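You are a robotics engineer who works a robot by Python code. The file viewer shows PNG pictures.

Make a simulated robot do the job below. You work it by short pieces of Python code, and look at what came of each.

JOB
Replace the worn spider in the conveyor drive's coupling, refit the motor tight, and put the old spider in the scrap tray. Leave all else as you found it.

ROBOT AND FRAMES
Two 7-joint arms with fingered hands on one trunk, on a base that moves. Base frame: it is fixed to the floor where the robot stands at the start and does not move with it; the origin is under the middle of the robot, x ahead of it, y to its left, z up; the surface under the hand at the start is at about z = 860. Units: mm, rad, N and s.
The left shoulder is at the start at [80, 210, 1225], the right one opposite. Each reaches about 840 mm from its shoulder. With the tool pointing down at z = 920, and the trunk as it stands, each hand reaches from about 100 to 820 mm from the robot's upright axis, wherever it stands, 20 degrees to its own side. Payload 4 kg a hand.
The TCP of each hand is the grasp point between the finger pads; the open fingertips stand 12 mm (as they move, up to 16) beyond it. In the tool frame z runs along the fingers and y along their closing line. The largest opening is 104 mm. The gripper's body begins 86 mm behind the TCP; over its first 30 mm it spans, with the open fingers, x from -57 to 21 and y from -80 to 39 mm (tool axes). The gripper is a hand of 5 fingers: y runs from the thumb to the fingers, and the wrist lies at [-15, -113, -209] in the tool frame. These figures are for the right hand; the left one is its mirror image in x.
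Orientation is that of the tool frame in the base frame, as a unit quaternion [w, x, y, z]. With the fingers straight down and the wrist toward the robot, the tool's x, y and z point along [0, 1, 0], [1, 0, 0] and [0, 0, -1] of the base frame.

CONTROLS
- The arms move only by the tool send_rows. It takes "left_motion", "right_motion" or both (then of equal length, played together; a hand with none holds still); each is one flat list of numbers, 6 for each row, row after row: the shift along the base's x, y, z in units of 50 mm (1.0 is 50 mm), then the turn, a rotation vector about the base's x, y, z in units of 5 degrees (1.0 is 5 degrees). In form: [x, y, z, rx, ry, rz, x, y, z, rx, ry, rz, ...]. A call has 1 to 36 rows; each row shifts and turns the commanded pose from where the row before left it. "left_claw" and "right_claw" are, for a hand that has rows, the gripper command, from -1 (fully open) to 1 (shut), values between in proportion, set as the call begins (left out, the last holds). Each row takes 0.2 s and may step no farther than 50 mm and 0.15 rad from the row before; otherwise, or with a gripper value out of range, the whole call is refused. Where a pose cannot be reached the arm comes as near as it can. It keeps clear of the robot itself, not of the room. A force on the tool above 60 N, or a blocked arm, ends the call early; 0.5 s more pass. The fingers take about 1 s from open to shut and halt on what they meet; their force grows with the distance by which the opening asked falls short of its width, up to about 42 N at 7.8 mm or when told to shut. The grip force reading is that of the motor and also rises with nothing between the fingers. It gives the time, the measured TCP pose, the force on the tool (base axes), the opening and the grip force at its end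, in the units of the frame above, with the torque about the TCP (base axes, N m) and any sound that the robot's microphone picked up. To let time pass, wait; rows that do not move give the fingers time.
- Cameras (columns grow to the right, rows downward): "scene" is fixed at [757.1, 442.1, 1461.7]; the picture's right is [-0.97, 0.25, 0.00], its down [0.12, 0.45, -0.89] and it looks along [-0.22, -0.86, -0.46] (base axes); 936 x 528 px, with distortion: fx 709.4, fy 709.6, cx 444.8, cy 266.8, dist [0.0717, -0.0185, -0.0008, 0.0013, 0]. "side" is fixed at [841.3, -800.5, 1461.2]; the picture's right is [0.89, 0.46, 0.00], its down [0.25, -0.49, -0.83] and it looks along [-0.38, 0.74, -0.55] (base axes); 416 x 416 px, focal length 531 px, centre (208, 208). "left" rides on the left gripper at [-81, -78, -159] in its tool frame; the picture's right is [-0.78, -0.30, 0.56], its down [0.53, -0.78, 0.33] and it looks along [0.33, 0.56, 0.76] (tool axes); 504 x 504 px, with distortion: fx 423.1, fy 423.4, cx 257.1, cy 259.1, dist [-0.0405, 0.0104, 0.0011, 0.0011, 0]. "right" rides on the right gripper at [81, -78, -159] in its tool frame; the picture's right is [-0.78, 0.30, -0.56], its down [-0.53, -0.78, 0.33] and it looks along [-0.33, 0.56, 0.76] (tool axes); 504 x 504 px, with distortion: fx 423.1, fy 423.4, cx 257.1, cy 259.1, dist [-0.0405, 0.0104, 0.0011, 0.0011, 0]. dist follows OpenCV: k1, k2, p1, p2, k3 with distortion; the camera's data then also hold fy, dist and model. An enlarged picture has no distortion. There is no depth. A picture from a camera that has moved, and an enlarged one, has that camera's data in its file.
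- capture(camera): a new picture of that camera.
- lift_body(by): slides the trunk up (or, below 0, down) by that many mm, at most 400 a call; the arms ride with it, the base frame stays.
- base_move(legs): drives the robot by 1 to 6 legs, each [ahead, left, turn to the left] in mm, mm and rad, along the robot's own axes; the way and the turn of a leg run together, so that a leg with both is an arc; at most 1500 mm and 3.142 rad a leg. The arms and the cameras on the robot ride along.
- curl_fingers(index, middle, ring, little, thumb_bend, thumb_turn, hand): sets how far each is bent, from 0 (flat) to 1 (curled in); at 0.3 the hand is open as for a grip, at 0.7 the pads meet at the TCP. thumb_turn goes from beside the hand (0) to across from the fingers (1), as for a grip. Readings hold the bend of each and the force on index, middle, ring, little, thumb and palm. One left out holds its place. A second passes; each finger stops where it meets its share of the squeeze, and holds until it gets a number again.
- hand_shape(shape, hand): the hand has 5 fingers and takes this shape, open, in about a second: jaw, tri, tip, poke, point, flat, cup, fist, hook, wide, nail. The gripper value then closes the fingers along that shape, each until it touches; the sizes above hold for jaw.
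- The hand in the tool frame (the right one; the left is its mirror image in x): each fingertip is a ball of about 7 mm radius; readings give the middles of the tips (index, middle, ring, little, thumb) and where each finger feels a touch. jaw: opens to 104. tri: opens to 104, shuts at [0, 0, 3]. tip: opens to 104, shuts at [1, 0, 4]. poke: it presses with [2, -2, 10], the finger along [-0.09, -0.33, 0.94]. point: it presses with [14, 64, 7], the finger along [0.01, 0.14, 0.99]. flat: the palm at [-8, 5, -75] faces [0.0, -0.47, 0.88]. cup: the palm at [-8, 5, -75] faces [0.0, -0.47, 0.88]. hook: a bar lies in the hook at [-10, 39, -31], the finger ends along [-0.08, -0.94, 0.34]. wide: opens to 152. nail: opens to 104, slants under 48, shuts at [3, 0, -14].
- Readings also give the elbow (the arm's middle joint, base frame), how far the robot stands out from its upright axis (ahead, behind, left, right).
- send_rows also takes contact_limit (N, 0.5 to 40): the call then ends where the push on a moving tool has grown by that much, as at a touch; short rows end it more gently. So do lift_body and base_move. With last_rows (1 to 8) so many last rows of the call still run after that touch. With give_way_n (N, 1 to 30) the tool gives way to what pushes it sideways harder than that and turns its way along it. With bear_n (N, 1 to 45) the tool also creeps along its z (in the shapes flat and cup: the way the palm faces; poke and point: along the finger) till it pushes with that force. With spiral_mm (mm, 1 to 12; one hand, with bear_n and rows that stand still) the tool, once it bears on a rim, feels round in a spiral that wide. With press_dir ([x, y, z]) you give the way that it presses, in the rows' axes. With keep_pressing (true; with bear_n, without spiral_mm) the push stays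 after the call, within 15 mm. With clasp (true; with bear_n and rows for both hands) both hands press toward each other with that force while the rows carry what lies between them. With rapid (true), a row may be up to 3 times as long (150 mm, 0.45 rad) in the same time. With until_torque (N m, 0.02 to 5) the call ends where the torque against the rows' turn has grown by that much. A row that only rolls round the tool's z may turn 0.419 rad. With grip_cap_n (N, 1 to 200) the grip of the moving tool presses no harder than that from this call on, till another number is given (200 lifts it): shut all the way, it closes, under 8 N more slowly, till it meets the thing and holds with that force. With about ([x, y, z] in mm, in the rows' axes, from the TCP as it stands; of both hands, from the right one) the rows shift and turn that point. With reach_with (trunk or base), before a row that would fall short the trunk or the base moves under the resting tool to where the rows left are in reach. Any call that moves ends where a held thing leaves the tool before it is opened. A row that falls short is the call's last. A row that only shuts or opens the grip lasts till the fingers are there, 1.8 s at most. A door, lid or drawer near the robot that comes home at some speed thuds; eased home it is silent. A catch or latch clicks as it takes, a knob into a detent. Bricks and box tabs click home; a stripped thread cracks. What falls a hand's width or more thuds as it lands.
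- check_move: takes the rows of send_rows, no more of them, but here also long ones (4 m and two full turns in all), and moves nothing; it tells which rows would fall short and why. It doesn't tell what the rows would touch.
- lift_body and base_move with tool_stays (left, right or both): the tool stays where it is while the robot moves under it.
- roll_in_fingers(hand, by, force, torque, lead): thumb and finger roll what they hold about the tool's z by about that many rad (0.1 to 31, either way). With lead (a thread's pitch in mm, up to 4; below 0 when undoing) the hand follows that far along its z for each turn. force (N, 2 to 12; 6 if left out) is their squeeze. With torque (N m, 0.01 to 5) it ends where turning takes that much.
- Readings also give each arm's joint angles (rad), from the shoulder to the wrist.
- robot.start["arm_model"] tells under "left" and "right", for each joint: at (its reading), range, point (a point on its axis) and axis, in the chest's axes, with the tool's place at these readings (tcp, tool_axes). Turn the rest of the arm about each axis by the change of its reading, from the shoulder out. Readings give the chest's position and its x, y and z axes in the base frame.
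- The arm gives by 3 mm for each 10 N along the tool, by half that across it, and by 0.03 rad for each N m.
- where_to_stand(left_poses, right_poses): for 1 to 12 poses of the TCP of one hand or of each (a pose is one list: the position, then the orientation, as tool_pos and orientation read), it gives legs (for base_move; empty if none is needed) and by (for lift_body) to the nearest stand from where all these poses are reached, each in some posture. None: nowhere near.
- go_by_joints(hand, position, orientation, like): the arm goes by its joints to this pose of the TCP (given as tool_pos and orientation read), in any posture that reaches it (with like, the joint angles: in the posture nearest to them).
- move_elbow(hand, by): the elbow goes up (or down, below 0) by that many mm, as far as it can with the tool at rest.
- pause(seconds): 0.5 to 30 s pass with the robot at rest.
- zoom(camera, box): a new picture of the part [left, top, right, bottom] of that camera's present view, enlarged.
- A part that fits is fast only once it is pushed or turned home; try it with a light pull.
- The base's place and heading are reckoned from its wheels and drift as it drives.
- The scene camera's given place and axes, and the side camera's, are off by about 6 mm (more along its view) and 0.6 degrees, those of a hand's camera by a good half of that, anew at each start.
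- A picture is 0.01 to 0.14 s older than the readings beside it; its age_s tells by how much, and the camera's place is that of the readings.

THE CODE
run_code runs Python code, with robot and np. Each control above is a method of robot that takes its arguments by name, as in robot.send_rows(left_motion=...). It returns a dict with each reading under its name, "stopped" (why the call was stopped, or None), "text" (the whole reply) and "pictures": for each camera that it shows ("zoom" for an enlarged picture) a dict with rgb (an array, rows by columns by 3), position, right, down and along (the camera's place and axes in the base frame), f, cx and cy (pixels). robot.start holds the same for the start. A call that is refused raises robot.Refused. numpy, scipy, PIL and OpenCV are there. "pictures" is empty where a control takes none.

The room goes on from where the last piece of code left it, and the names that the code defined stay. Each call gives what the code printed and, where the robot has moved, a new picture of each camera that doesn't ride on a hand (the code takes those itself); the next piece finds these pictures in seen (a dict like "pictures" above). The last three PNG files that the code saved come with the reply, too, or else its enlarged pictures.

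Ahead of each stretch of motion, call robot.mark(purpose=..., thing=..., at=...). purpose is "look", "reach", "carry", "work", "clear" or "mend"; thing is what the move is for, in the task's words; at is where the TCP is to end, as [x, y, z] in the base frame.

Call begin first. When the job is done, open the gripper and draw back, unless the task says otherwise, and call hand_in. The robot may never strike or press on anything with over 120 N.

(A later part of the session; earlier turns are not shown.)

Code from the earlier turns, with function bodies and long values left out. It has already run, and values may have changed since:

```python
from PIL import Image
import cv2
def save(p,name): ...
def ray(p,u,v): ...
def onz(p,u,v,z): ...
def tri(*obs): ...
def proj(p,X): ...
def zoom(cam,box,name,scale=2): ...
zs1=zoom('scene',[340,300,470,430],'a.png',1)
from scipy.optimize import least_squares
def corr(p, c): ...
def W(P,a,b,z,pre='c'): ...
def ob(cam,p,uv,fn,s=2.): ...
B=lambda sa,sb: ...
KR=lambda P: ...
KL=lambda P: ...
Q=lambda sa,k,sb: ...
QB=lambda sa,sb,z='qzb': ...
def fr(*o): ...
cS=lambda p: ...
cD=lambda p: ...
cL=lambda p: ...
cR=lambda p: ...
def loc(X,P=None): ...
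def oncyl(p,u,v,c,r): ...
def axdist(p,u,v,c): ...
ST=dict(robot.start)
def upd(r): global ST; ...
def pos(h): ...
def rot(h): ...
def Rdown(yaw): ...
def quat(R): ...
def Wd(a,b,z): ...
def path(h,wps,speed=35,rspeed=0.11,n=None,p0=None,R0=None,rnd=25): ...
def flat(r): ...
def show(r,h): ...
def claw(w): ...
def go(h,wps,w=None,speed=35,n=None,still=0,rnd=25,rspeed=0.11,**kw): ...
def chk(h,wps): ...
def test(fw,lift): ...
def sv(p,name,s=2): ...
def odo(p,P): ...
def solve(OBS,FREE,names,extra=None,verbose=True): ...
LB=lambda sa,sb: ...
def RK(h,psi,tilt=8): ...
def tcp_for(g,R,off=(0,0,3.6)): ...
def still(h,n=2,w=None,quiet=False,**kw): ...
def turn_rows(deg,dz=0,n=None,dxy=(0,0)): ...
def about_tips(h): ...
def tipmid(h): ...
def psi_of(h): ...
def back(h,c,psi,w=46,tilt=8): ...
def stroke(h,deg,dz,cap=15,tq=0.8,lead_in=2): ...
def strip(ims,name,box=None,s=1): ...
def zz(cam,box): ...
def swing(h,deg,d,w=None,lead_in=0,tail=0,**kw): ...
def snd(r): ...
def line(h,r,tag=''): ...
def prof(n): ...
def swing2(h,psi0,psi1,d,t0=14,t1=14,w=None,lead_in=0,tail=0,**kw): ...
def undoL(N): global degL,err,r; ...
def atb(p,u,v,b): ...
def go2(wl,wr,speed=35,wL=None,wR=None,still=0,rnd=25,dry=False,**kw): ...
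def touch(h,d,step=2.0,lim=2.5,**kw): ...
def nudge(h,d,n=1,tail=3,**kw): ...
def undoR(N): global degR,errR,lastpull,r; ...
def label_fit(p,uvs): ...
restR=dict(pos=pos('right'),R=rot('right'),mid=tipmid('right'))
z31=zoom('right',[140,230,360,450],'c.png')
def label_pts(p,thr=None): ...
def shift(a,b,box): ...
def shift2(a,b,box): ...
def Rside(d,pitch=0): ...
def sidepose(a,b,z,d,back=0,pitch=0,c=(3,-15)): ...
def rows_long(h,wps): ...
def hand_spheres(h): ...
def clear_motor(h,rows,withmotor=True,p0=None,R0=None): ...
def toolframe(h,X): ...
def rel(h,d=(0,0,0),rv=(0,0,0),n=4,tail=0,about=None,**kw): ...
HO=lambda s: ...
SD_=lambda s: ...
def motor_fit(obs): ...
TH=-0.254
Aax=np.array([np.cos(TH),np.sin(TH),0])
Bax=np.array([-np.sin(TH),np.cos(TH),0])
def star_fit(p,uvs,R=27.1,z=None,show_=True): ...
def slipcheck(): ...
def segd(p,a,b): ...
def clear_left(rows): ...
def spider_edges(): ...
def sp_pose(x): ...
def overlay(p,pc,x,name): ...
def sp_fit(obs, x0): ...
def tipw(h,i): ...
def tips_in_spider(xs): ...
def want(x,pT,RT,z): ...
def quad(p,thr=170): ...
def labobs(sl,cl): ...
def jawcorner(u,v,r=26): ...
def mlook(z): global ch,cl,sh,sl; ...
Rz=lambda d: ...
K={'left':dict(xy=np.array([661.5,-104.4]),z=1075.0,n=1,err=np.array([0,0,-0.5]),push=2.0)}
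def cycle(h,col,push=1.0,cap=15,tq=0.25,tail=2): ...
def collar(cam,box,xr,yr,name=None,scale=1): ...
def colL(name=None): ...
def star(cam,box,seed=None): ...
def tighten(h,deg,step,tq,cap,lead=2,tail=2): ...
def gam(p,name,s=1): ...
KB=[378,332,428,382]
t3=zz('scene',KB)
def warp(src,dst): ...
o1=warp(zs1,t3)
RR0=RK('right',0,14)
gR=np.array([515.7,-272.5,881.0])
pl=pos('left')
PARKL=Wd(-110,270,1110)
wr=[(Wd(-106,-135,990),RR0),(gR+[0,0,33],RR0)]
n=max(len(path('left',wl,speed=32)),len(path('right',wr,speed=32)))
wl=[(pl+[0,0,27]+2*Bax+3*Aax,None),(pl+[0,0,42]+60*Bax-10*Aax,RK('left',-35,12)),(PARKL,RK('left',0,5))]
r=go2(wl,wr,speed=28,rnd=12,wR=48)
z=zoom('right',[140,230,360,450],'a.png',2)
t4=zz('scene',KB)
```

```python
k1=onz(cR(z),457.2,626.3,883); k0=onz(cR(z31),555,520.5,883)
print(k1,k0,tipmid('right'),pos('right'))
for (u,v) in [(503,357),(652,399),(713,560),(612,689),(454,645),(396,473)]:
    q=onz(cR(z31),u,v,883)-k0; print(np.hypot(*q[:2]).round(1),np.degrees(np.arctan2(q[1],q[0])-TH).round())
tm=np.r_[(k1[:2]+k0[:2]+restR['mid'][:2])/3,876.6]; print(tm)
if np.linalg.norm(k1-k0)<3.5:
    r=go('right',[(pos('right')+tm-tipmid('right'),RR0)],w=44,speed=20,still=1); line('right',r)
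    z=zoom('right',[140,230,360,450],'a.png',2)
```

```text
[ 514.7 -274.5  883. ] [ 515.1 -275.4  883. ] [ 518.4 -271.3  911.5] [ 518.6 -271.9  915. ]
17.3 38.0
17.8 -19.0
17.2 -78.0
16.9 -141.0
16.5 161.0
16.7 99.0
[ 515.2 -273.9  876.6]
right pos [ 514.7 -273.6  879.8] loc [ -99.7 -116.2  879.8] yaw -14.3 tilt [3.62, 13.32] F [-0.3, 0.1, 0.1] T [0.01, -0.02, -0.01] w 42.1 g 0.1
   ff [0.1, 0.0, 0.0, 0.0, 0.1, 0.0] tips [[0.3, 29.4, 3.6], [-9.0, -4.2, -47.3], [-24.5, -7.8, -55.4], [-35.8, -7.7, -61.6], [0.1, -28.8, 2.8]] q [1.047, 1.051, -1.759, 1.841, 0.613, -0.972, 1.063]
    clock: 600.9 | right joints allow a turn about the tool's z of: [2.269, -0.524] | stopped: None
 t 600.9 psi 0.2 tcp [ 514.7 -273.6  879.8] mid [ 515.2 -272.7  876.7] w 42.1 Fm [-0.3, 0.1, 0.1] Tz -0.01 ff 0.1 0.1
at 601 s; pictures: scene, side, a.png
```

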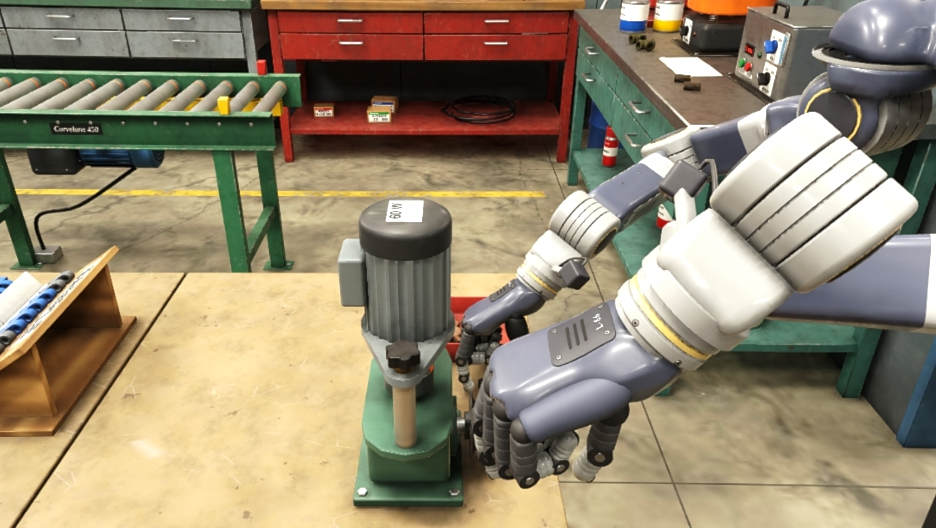

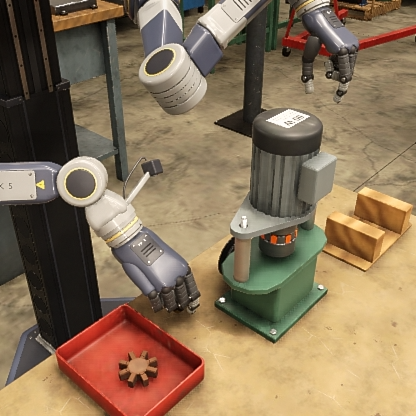

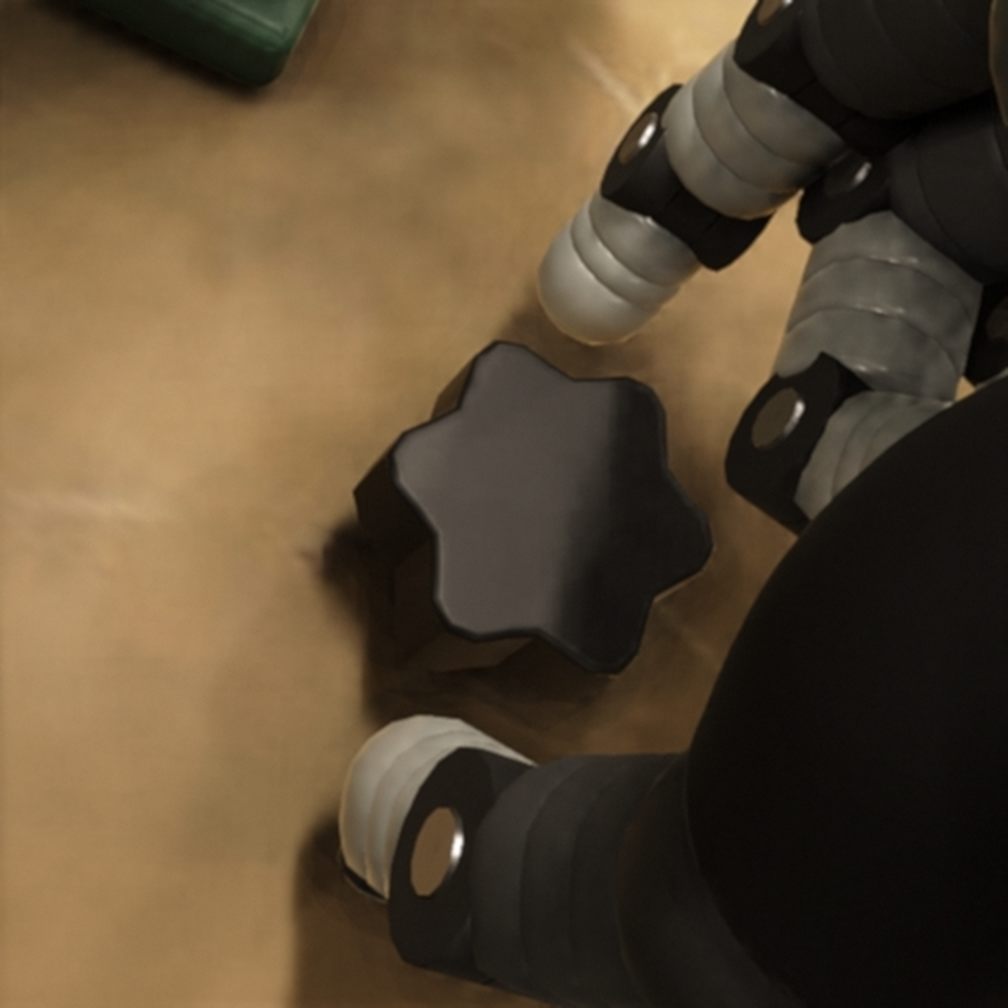

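```python
r=still('right',2,w=0,grip_cap_n=15); line('right',r)
zk=zoom('right',[140,230,360,450],'a.png',2)
Rg=rot('right'); offR=Rg.inv().apply(tipmid('right')-pos('right')); print(offR)
pickR=dict(pos=pos('right'),mid=tipmid('right'),R=Rg)
gabove=np.r_[619.4,-268.6,1089.0]
pA=tcp_for(gabove,Rz(45)*Rg,offR)
wps=[(pos('right')+[0,0,60]-8*Bax,Rg),(Wd(-62,-128,1100),Rz(25)*Rg),(pA+[0,0,12],Rz(45)*Rg),(pA,Rz(45)*Rg)]
rows=path('right',wps,speed=30,rnd=16); print(clear_motor('right',rows))
sw=path('right',[(tcp_for(gabove-[0,0,15],RK('right',s,14)),RK('right',s,14)) for s in (45,0,-45)],p0=pA,R0=Rz(45)*Rg)
print(robot.check_move(right_motion=flat(np.r_[rows,sw]))['text'])
print(loc(ST['left_elbow']),loc(ST['right_elbow']))
print('cam at -45/45',[loc(pA+RK('right',s,14).apply([81,-78,-159])) for s in(-45,45)],[loc(pA+RK('right',s,14).apply([-15,-113,-209])) for s in(-45,45)])
```

```text
right pos [ 514.7 -273.6  879.9] loc [ -99.7 -116.2  879.9] yaw -14.4 tilt [3.69, 13.24] F [-0.2, 0.0, 0.5] T [0.02, -0.01, -0.02] w 26.3 g 15.5
   ff [13.9, 0.0, 0.1, 0.0, 13.8, 0.1] tips [[-0.6, 20.9, 4.5], [-7.8, -2.5, -55.5], [-24.4, -7.1, -63.7], [-36.1, -8.0, -67.9], [-0.1, -19.7, 3.3]] q [1.047, 1.051, -1.759, 1.841, 0.613, -0.974, 1.063]
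    clock: 602.6 | left_mean force: [0.02, 0.22, -0.04] | right_mean force: [0.06, 0.05, 0.11] | right_touch: [[-0.6, 18.3, 4.1], -, -, -, [-0.3, -14.9, 2.9]] | right joints allow a turn about the tool's z of: [2.269, -0.524] | stopped: None
 t 602.6 psi 0.2 tcp [ 514.7 -273.6  879.9] mid [ 515.4 -273.2  876. ] w 26.3 Fm [0.06, 0.05, 0.11] Tz -0.02 ff 13.9 13.8  
[-0.4  0.6  3.9]
[(6, 'plate'), (8, 'plate'), (16, 'plate'), (20, 'plate'), (25, 'plate'), (31, 'post'), (34, 'stud'), (41, 'stud'), (44, 'stud'), (32, 'stud'), (21, 'stud'), (12, 'motor'), (8, 'motor'), (8, 'motor')]
every row is in reach
right fingertips at the last pose, as now bent (base frame): [[630.0, -287.0, 1073.0], [598.0, -276.0, 1128.0], [581.0, -282.0, 1132.0], [570.0, -287.0, 1134.0], [608.0, -251.0, 1074.0]]
[-283.    65.2 1145.5] [-398.8 -418.7 1075.4]
cam at -45/45 [array([ -26.8,   -2.1, 1266.7]), array([ -83.2, -112.6, 1266.7])] [array([-125.8,  -52.1, 1292. ]), array([ -33.1, -211.6, 1292. ])]
at 603 s; pictures: scene, side, a.png
```

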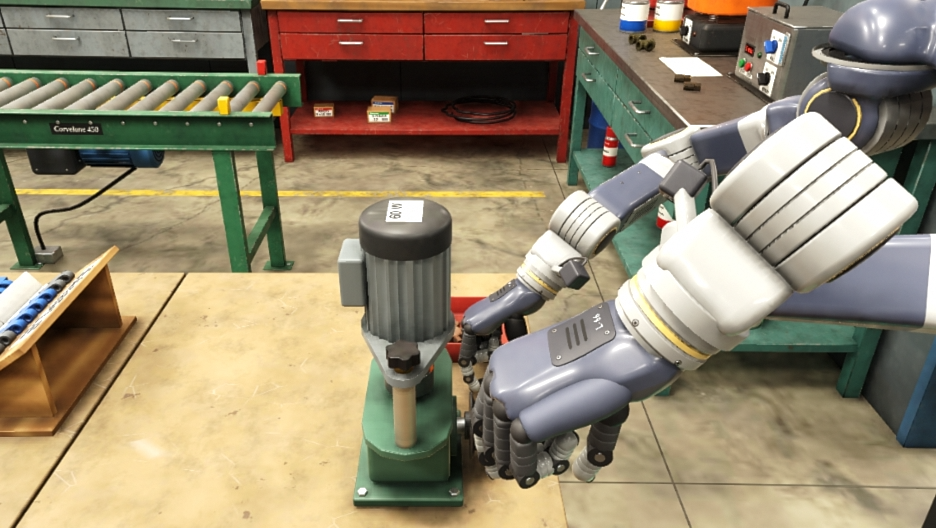

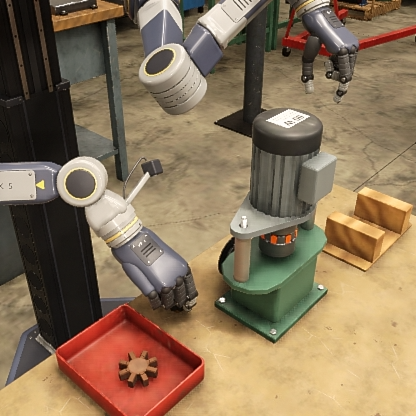

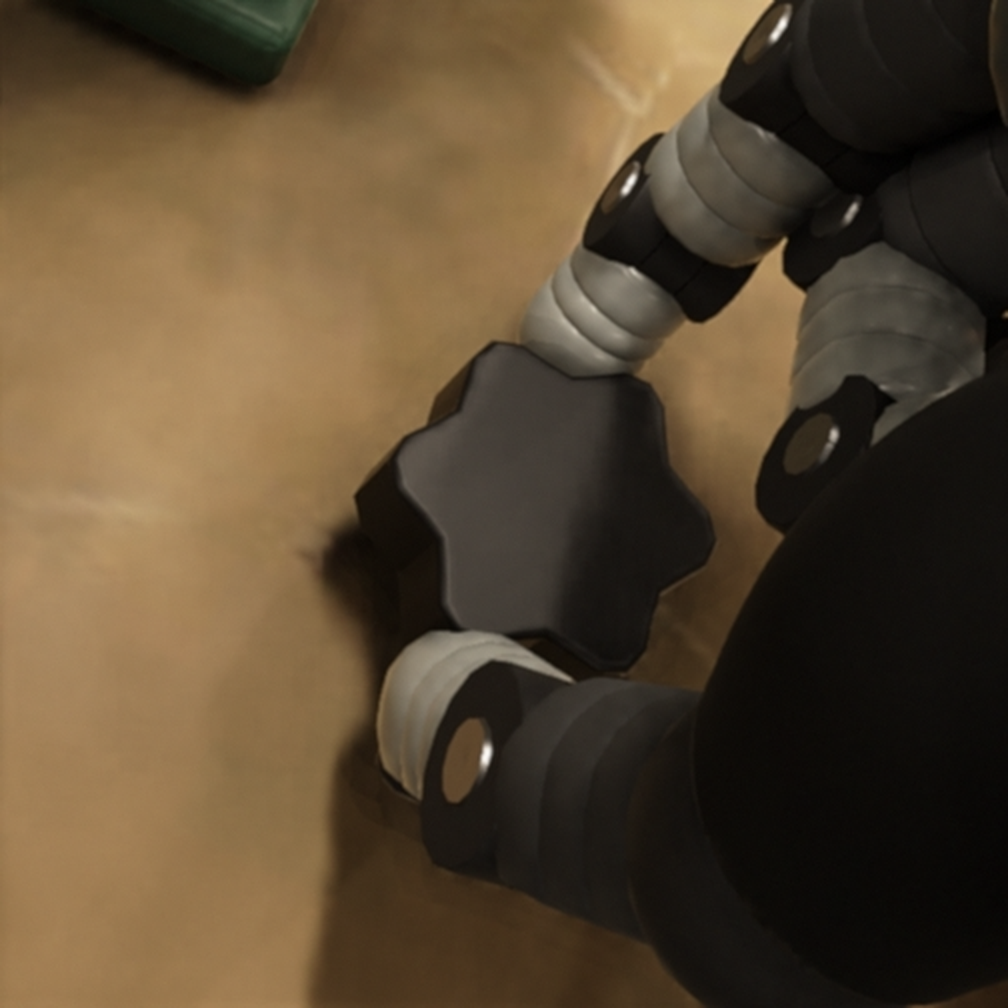

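```python
robot.mark(purpose='carry',thing='right star knob',at=[float(v) for v in pA])
r=go('right',wps,speed=30,rnd=16,still=1); line('right',r)
RB=[214,188,274,248]
dk=zoom('side',RB,'b.png',2); zk2=zoom('right',[140,230,360,450],'a.png',2)
print(proj(cD(dk),Wd(0,-85,1068.5)),proj(cD(dk),tipmid('right')-[0,0,14]))
kc=onz(cR(zk),555,503,883); d=Rz(45).apply(kc-pickR['pos']); print('knob centre at pick',kc,pickR['mid'],'now',pos('right')+d,loc(pos('right')+d))
```

```text
right pos [ 617.6 -270.8 1092.8] loc [  -0.9  -87.2 1092.8] yaw 30.5 tilt [-6.66, 12.18] F [0.1, 0.2, 0.7] T [-0.01, 0.01, 0.0] w 26.2 g 15.1
   ff [13.8, 0.1, 0.1, 0.1, 13.9, 0.0] tips [[-0.6, 20.9, 4.5], [-7.2, -1.9, -59.4], [-24.9, -3.5, -66.5], [-36.9, -4.8, -70.9], [-0.1, -19.7, 3.3]] q [0.606, 1.513, -1.199, 1.145, 1.735, -1.302, -0.201]
    clock: 605.9 | right_touch: [[0.6, 18.4, 3.5], -, -, -, [-0.4, -15.0, 3.6]] | right joints allow a turn about the tool's z of: [2.443, -1.047] | stopped: None
 t 605.9 psi 45.1 tcp [ 617.6 -270.8 1092.8] mid [ 617.8 -270.  1088.9] w 26.2 Fm [0.1, 0.2, 0.7] Tz 0.0 ff 13.8 13.9  
[[417.7 405.1]] [[404.4 351.5]]
knob centre at pick [ 514.2 -274.7  883. ] [ 515.4 -273.2  876. ] now [ 618.  -271.9 1095.9] [  -0.2  -88.1 1095.9]
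at 606 s; pictures: scene, side, b.png, a.png
```

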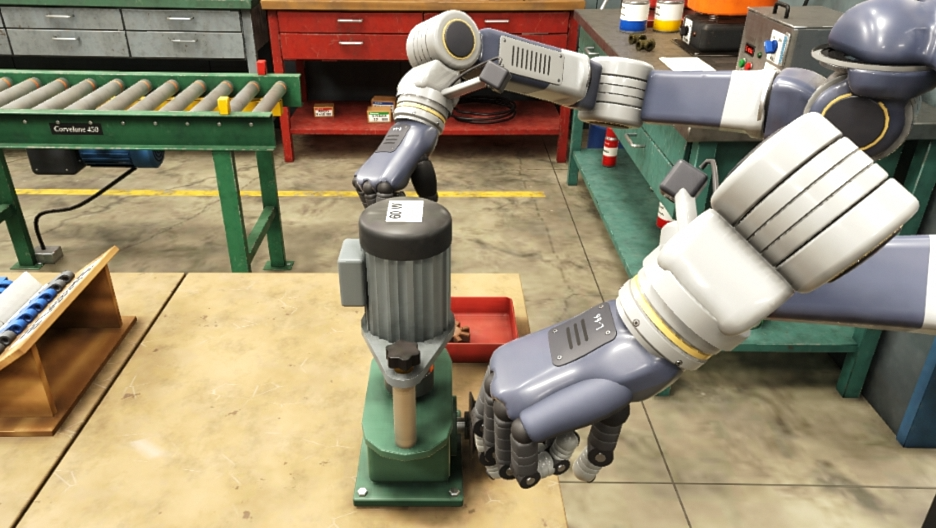

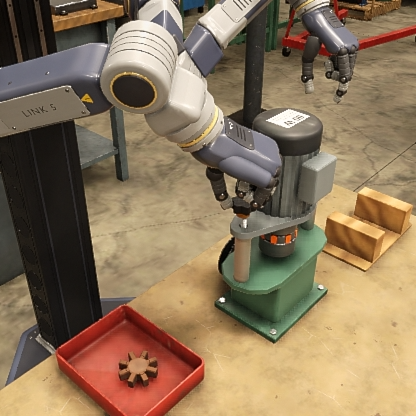

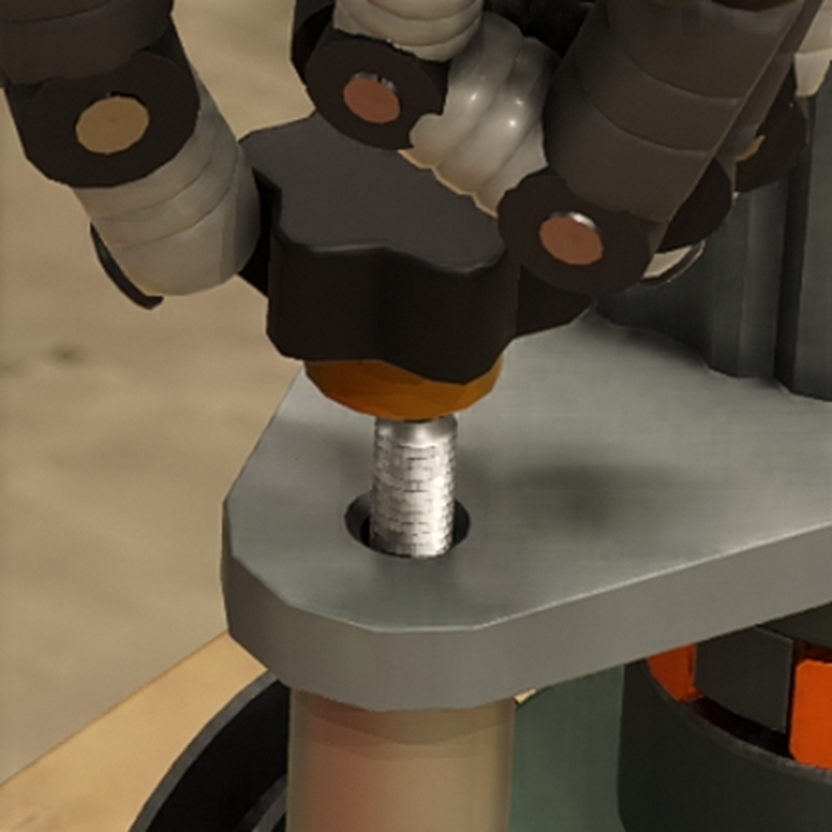

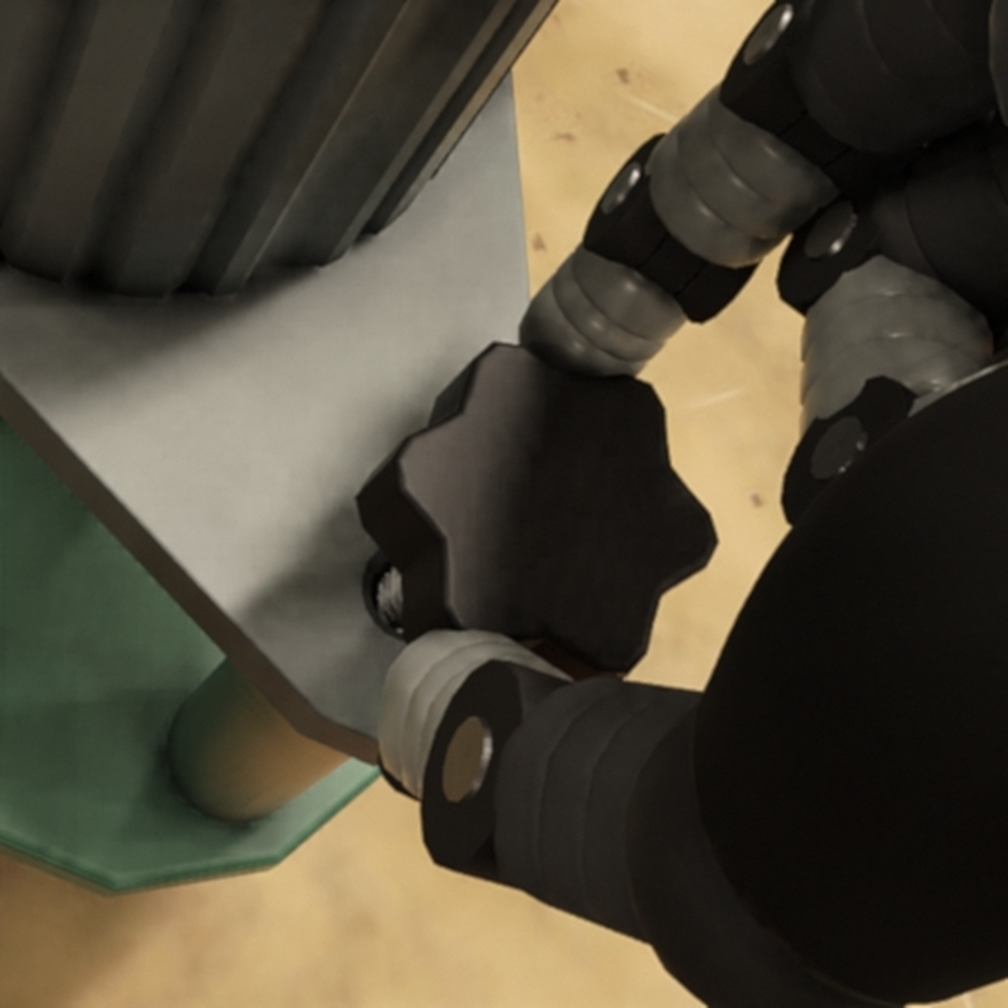

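```python
p=cD(dk)
for zc in (1074.2,1074.9,1075.6):
    def f(x):
        uv=proj(p,np.array([Wd(x[0]+x[2]*np.cos(t),x[1]+x[2]*np.sin(t),zc) for t in np.linspace(0,6.283,240)]))
        return [uv[:,0].min()-305,uv[:,0].max()-503,uv[:,1].max()-421]
    print(zc,least_squares(f,[0,-86,9.5]).x)
print(loc(onz(cR(zk2),395,594,1054.2)), proj(cR(zk2),Wd(0,-85,1054.2)))
```

```text
1074.2 [ -0.2 -87.3   9.3]
1074.9 [  0.5 -88.1   9.3]
1075.6 [  1.1 -88.9   9.3]
[  -0.5  -85.8 1054.2] [[396.1 586.4]]
at 606 s; pictures: none, as the robot has not moved
```

```python
d0=2.6*Bax-0.1*Aax+[0,0,-1.5]
rows=np.r_[[np.r_[d0/50,0,0,0]],[[0,0,-1.5/50,0,0,0]],np.tile([0,0,-2.5/50,0,0,0],(7,1))]
r=upd(robot.send_rows(right_motion=flat(rows),contact_limit=3.0)); line('right',r)
dk=zoom('side',RB,'b.png',2)
```

```text
t 607.5 psi 44.8 tcp [ 618.7 -266.7 1085.4] mid [ 618.3 -265.6 1082.4] w 26.6 Fm [-0.1, -0.2, 0.0] Tz 0.01 ff 13.9 14.5 stopped in row 6 (right hand): the force on the tool changed by as much as was asked; the commanded pose now lies on the row's line, as far along as the tool got
at 608 s; pictures: scene, side, b.png
```

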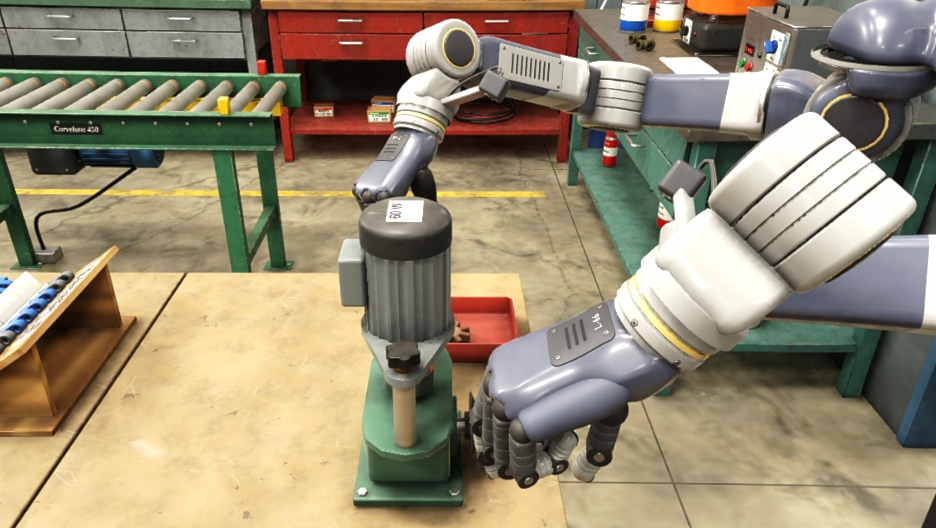

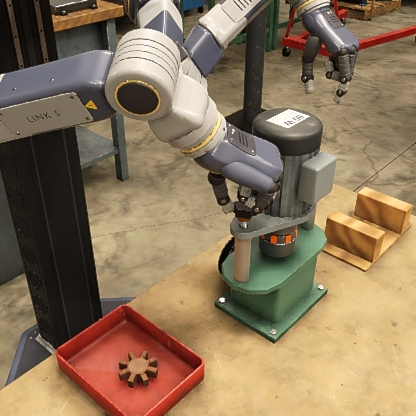

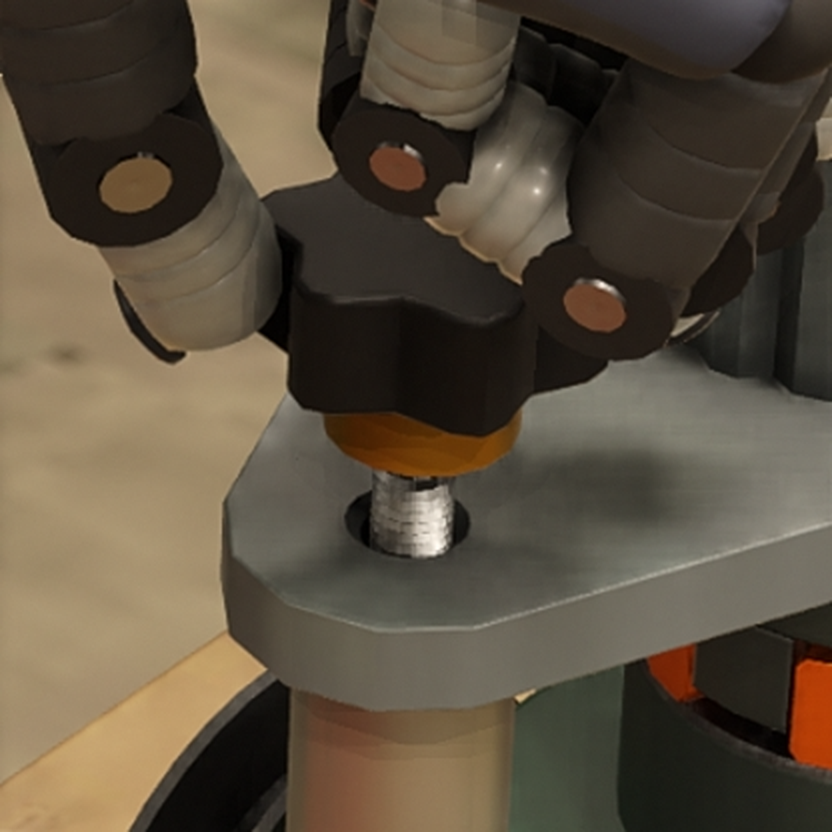

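```python
p=cD(dk)
for zc in (1066.5,1067.2,1067.9,1068.5):
    def f(x):
        uv=proj(p,np.array([Wd(x[0]+x[2]*np.cos(t),x[1]+x[2]*np.sin(t),zc) for t in np.linspace(0,6.283,240)]))
        return [uv[:,0].min()-324,uv[:,0].max()-521,uv[:,1].max()-476]
    print(zc,least_squares(f,[0,-86,9.5]).x)
zk3=zoom('right',[140,230,360,450],'a.png',2)
print(loc(pos('right')),loc(tipmid('right')),ST['right_fingertips'],loc(onz(cR(zk3),556,503,pos('right')[2]+3.1)), proj(cR(zk3),Wd(0,-85,1054.2)))
```

```text
1066.5 [  0.1 -84.3   9.4]
1067.2 [  0.7 -85.1   9.4]
1067.9 [  1.3 -85.9   9.3]
1068.5 [  1.8 -86.6   9.3]
[  -0.9  -83.  1085.4] [  -1.5  -82.  1082.4] [[0.5, 21.1, 3.7], [-7.2, -1.9, -59.4], [-24.9, -3.5, -66.5], [-36.9, -4.8, -70.9], [0.2, -20.7, 2.6]] [   2.2  -84.2 1088.5] [[431.4 608.5]]
at 608 s; pictures: a.png
```

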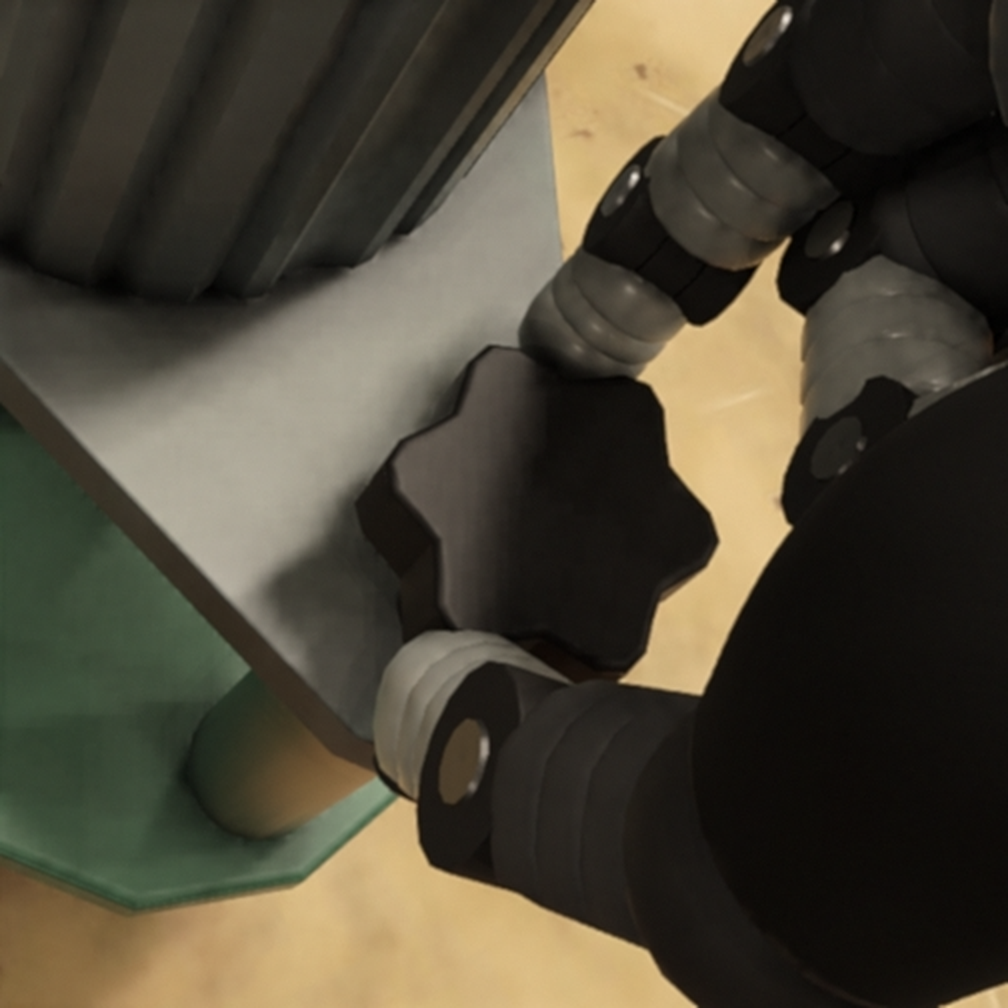

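```python
d0=-1.3*Bax-0.1*Aax+[0,0,-0.3]
rows=np.r_[[np.r_[d0/50,0,0,0]],[[0,0,-1.2/50,0,0,0]],np.tile([0,0,-2.0/50,0,0,0],(5,1))]
r=upd(robot.send_rows(right_motion=flat(rows),contact_limit=4.5)); line('right',r); print(loc(pos('right')))
dk=zoom('side',RB,'b.png',2); zk3=zoom('right',[140,230,360,450],'a.png',2)
```

```text
t 609.6 psi 44.9 tcp [ 618.5 -267.8 1077.3] mid [ 617.6 -266.5 1074.4] w 27.1 Fm [-0.6, -2.0, 0.0] Tz -0.03 ff 14.0 14.4 stopped in row 7 (right hand): the force on the tool changed by as much as was asked; the commanded pose now lies on the row's line, as far along as the tool got 
[  -0.8  -84.1 1077.3]
at 610 s; pictures: scene, side, b.png, a.png
```

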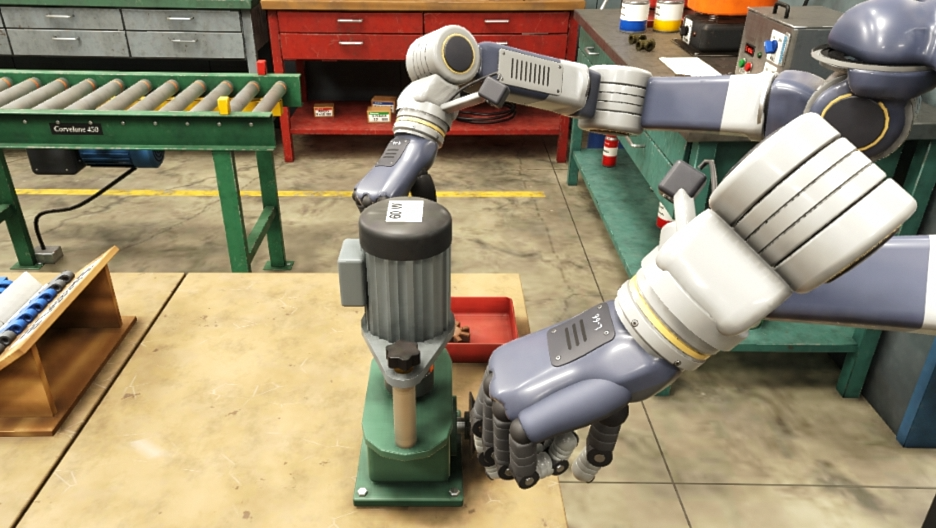

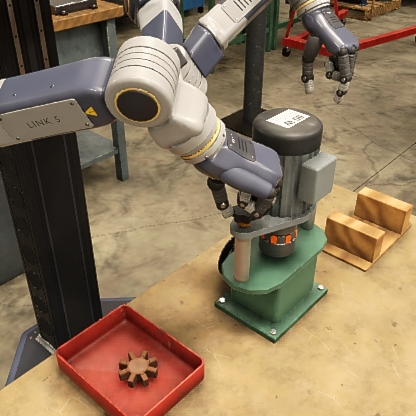

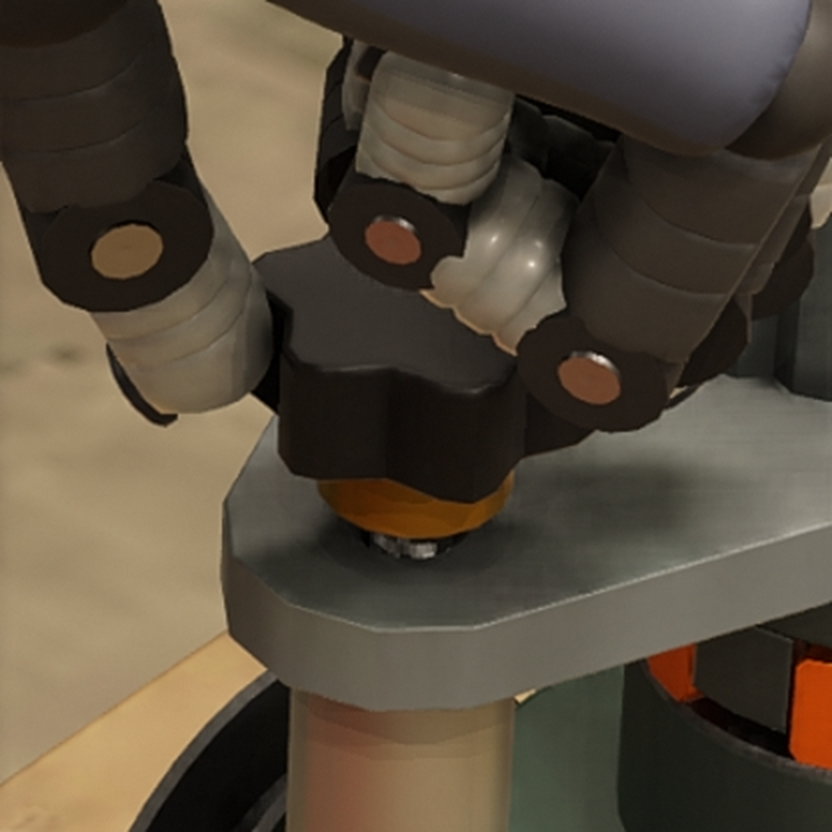

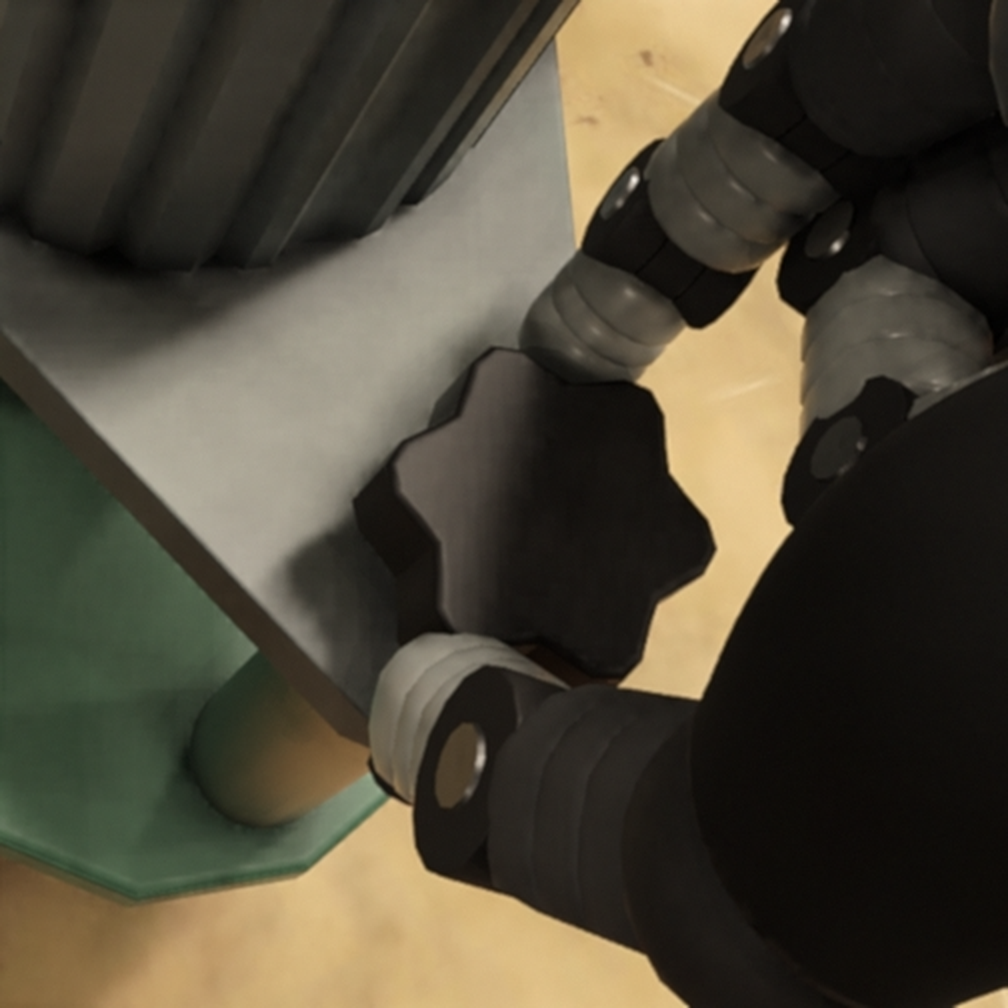

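```python
catchR=dk
def colR(name=None): return collar('side',RB,(180,240),(240,310),name,2)
print(colR())
robot.mark(purpose='work',thing='right star knob',at=[618.8,-268.3,1073])
r=swing2('right',45,-45,[0.3,-0.6,-2.0],tail=2,until_torque=0.3); line('right',r,'turn 1'); print(colR('a.png'))
K['right']=dict(xy=np.array([618.6,-267.5]),z=1075.0,n=1,err=np.array([0,0,-0.5]),push=2.0)
def cycle(h,col,push=1.0,cap=15,tq=0.25,tail=2):
    k=K[h]
    d=-0.45*k['err']+[0,0,k['push']-0.29]
    r=swing2(h,-45,45,d,w=44)
    k['z']-=0.29
    k['err']=tipmid(h)-np.r_[k['xy'],k['z']]
    print('  back: psi',round(psi_of(h),1),'err',k['err'],'F',ST[h+'_ft_force'],r['stopped'] or '','collar',col('b.png'))
    if r['stopped'] or np.abs(k['err']).max()>4.2: return False
    r=swing2(h,45,-45,[0,0,-push],w=0,lead_in=1,tail=tail,grip_cap_n=cap,until_torque=tq); k['push']=push; k['n']+=1
    line(h,r,f"turn {k['n']}")
    return not r['stopped'] and abs(psi_of(h)+45)<6
if not r['stopped']:
    for i in range(3):
        if not cycle('right',colR): break
```

```text
(269.8, 180, 239)
turn 1 t 612.7 psi -44.8 tcp [ 619.9 -267.  1077.1] mid [ 621.1 -265.7 1074.3] w 26.9 Fm [3.2, 0.07, 4.66] Tz 0.06 ff 15.4 14.6  
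(269.8, 180, 205)
  back: psi 45.2 err [ 0.7 -1.4 -2. ] F [0.0, -0.2, 0.4]  collar (271.0, 180, 239)
turn 2 t 619.9 psi -44.9 tcp [ 619.4 -269.5 1075.3] mid [ 621.1 -267.  1072.2] w 25.1 Fm [2.1, -2.06, 0.24] Tz 0.04 ff 16.2 13.2  
  back: psi 45.3 err [ 1.1  0.4 -1.3] F [-0.3, 0.3, 0.6]  collar (272.0, 180, 239)
turn 3 t 626.7 psi -45.1 tcp [ 619.  -268.8 1077.2] mid [ 620.7 -267.5 1074.2] w 26.3 Fm [3.24, -1.15, -0.04] Tz 0.03 ff 15.5 12.8  
  back: psi 45.2 err [-0.7  0.5  0.1] F [0.5, 0.5, -0.4]  collar (273.4, 180, 239)
turn 4 t 633.8 psi -45.0 tcp [ 619.2 -267.5 1077.4] mid [ 620.9 -266.  1074.5] w 27.2 Fm [3.77, 0.23, 0.05] Tz 0.02 ff 14.7 12.8
at 634 s; pictures: scene, side, a.png, b.png
```

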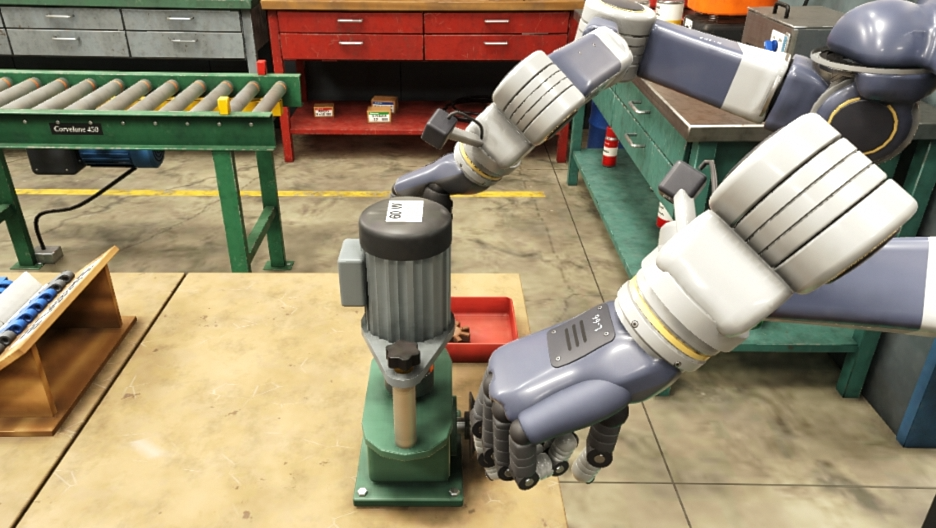

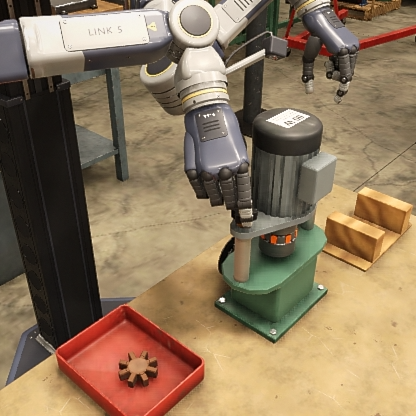

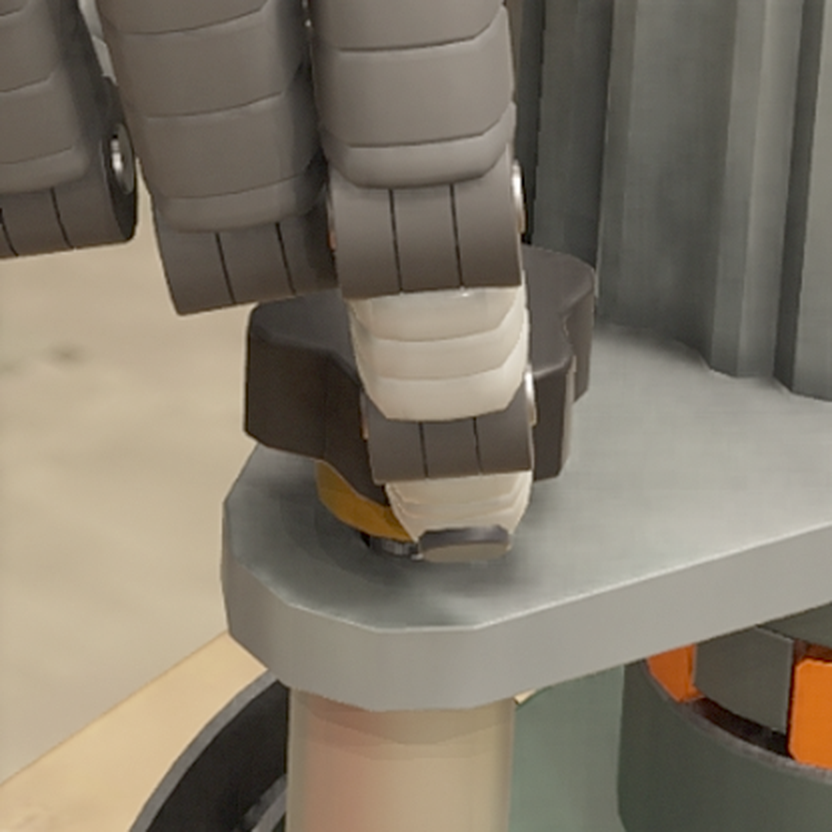

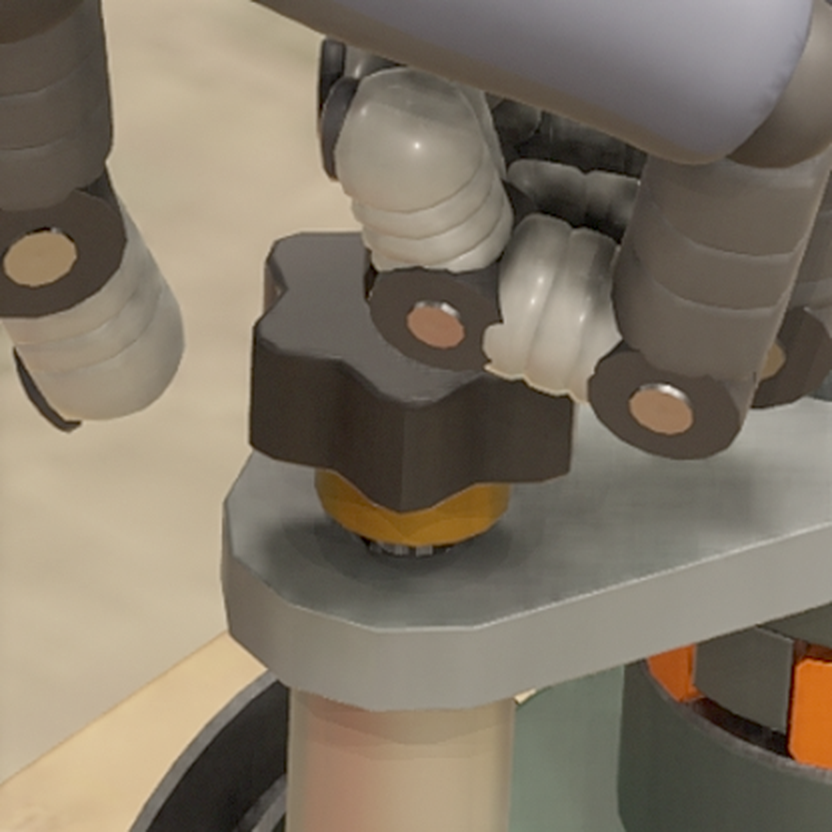

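```python
K['right']['xy']=np.array([619.3,-267.8])
for i in range(11):
    ok=cycle('right',colR,push=0.6,tail=1,tq=0.2)
    if not ok or ST['right_wrist_torque'][2]>0.16: break
ring=np.array([Wd(9.35*np.cos(t),-85+9.35*np.sin(t),1054.2) for t in np.linspace(0,6.28,60)]); print(proj(cD(dk),ring)[:,1].max()/2)
```

```text
back: psi 45.3 err [-0.8  2.1  1.3] F [-0.5, 0.0, 0.8]  collar (274.6, 180, 239)
turn 5 t 641.5 psi -44.9 tcp [ 621.4 -267.1 1076.9] mid [ 622.9 -266.  1073.7] w 28.4 Fm [5.1, 0.5, -0.5] Tz 0.07 ff 15.6 13.1  
  back: psi 45.2 err [-0.6  0.1  0. ] F [0.8, 0.3, -0.1]  collar (276.1, 180, 239)
turn 6 t 649.0 psi -44.9 tcp [ 621.1 -270.  1076.9] mid [ 621.3 -268.4 1073.5] w 27.5 Fm [3.5, 1.1, 0.7] Tz 0.03 ff 15.9 13.4  
  back: psi 45.2 err [-1.2 -0.3 -1.5] F [-0.7, -0.2, -0.1]  collar (277.6, 180, 239)
turn 7 t 657.0 psi -45.0 tcp [ 619.8 -269.  1074.4] mid [ 620.2 -267.6 1071.1] w 27.2 Fm [5.3, -0.1, 1.1] Tz 0.02 ff 15.8 12.8  
  back: psi 45.2 err [-0.7 -0.4 -1.3] F [0.4, -0.8, -0.3]  collar (278.8, 180, 239)
turn 8 t 664.8 psi -45.1 tcp [ 618.8 -270.2 1075.4] mid [ 620.4 -268.2 1073.3] w 27.6 Fm [1.8, -2.3, 0.2] Tz 0.02 ff 15.9 12.6  
  back: psi 45.2 err [-1.6 -0.8  0.8] F [-0.1, -0.6, -0.2]  collar (280.2, 180, 239)
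turn 9 t 671.9 psi -45.2 tcp [ 619.8 -268.4 1076.9] mid [ 621.2 -267.7 1073.6] w 26.3 Fm [3.4, -0.5, 1.9] Tz 0.05 ff 16.4 13.9  
  back: psi 45.2 err [-0.9  0.4 -0.1] F [1.2, -1.0, 0.1]  collar (280.8, 180, 239)
turn 10 t 679.3 psi -45.0 tcp [ 619.1 -268.5 1075.2] mid [ 620.3 -266.5 1072.1] w 25.0 Fm [1.9, -1.4, 2.0] Tz 0.06 ff 16.1 14.4  
  back: psi 45.1 err [ 0.7  0.3 -1.5] F [0.2, -0.9, -0.1]  collar (282.4, 180, 239)
turn 11 t 686.3 psi -45.0 tcp [ 618.9 -268.9 1073.6] mid [ 620.6 -267.9 1070.7] w 28.6 Fm [-2.0, -0.3, -0.1] Tz 0.02 ff 12.9 13.9  
  back: psi 45.4 err [-0.7 -1.  -1.9] F [0.1, 0.7, 0.4]  collar (283.9, 180, 239)
turn 12 t 693.6 psi -45.1 tcp [ 619.4 -268.2 1073.7] mid [ 620.4 -267.7 1070.5] w 27.4 Fm [1.4, -1.3, -0.1] Tz 0.05 ff 14.9 12.8  
  back: psi 45.0 err [ 0.2 -1.   0.5] F [-0.1, -0.3, 0.4]  collar (285.0, 180, 239)
turn 13 t 700.6 psi -44.9 tcp [ 620.6 -269.9 1074. ] mid [ 620.6 -268.3 1070.5] w 26.6 Fm [2.6, -1.8, -0.8] Tz 0.03 ff 16.2 13.1  
  back: psi 45.3 err [1.7 0.3 0.4] F [0.0, -0.3, 0.0]  collar (285.6, 180, 239)
turn 14 t 707.4 psi -45.0 tcp [ 620.2 -269.4 1073.9] mid [ 621.  -267.9 1070.5] w 26.5 Fm [3.0, -0.7, 0.2] Tz 0.03 ff 15.6 12.8  
  back: psi 45.2 err [-0.1  0.2 -0.5] F [0.3, -0.2, 0.4]  collar (287.1, 180, 239)
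turn 15 t 714.6 psi -45.2 tcp [ 620.3 -268.  1072.9] mid [ 621.3 -267.3 1069.9] w 27.3 Fm [3.4, 0.7, 1.3] Tz 0.06 ff 15.1 13.8  
292.2730430313484
at 715 s; pictures: scene, side, b.png
```

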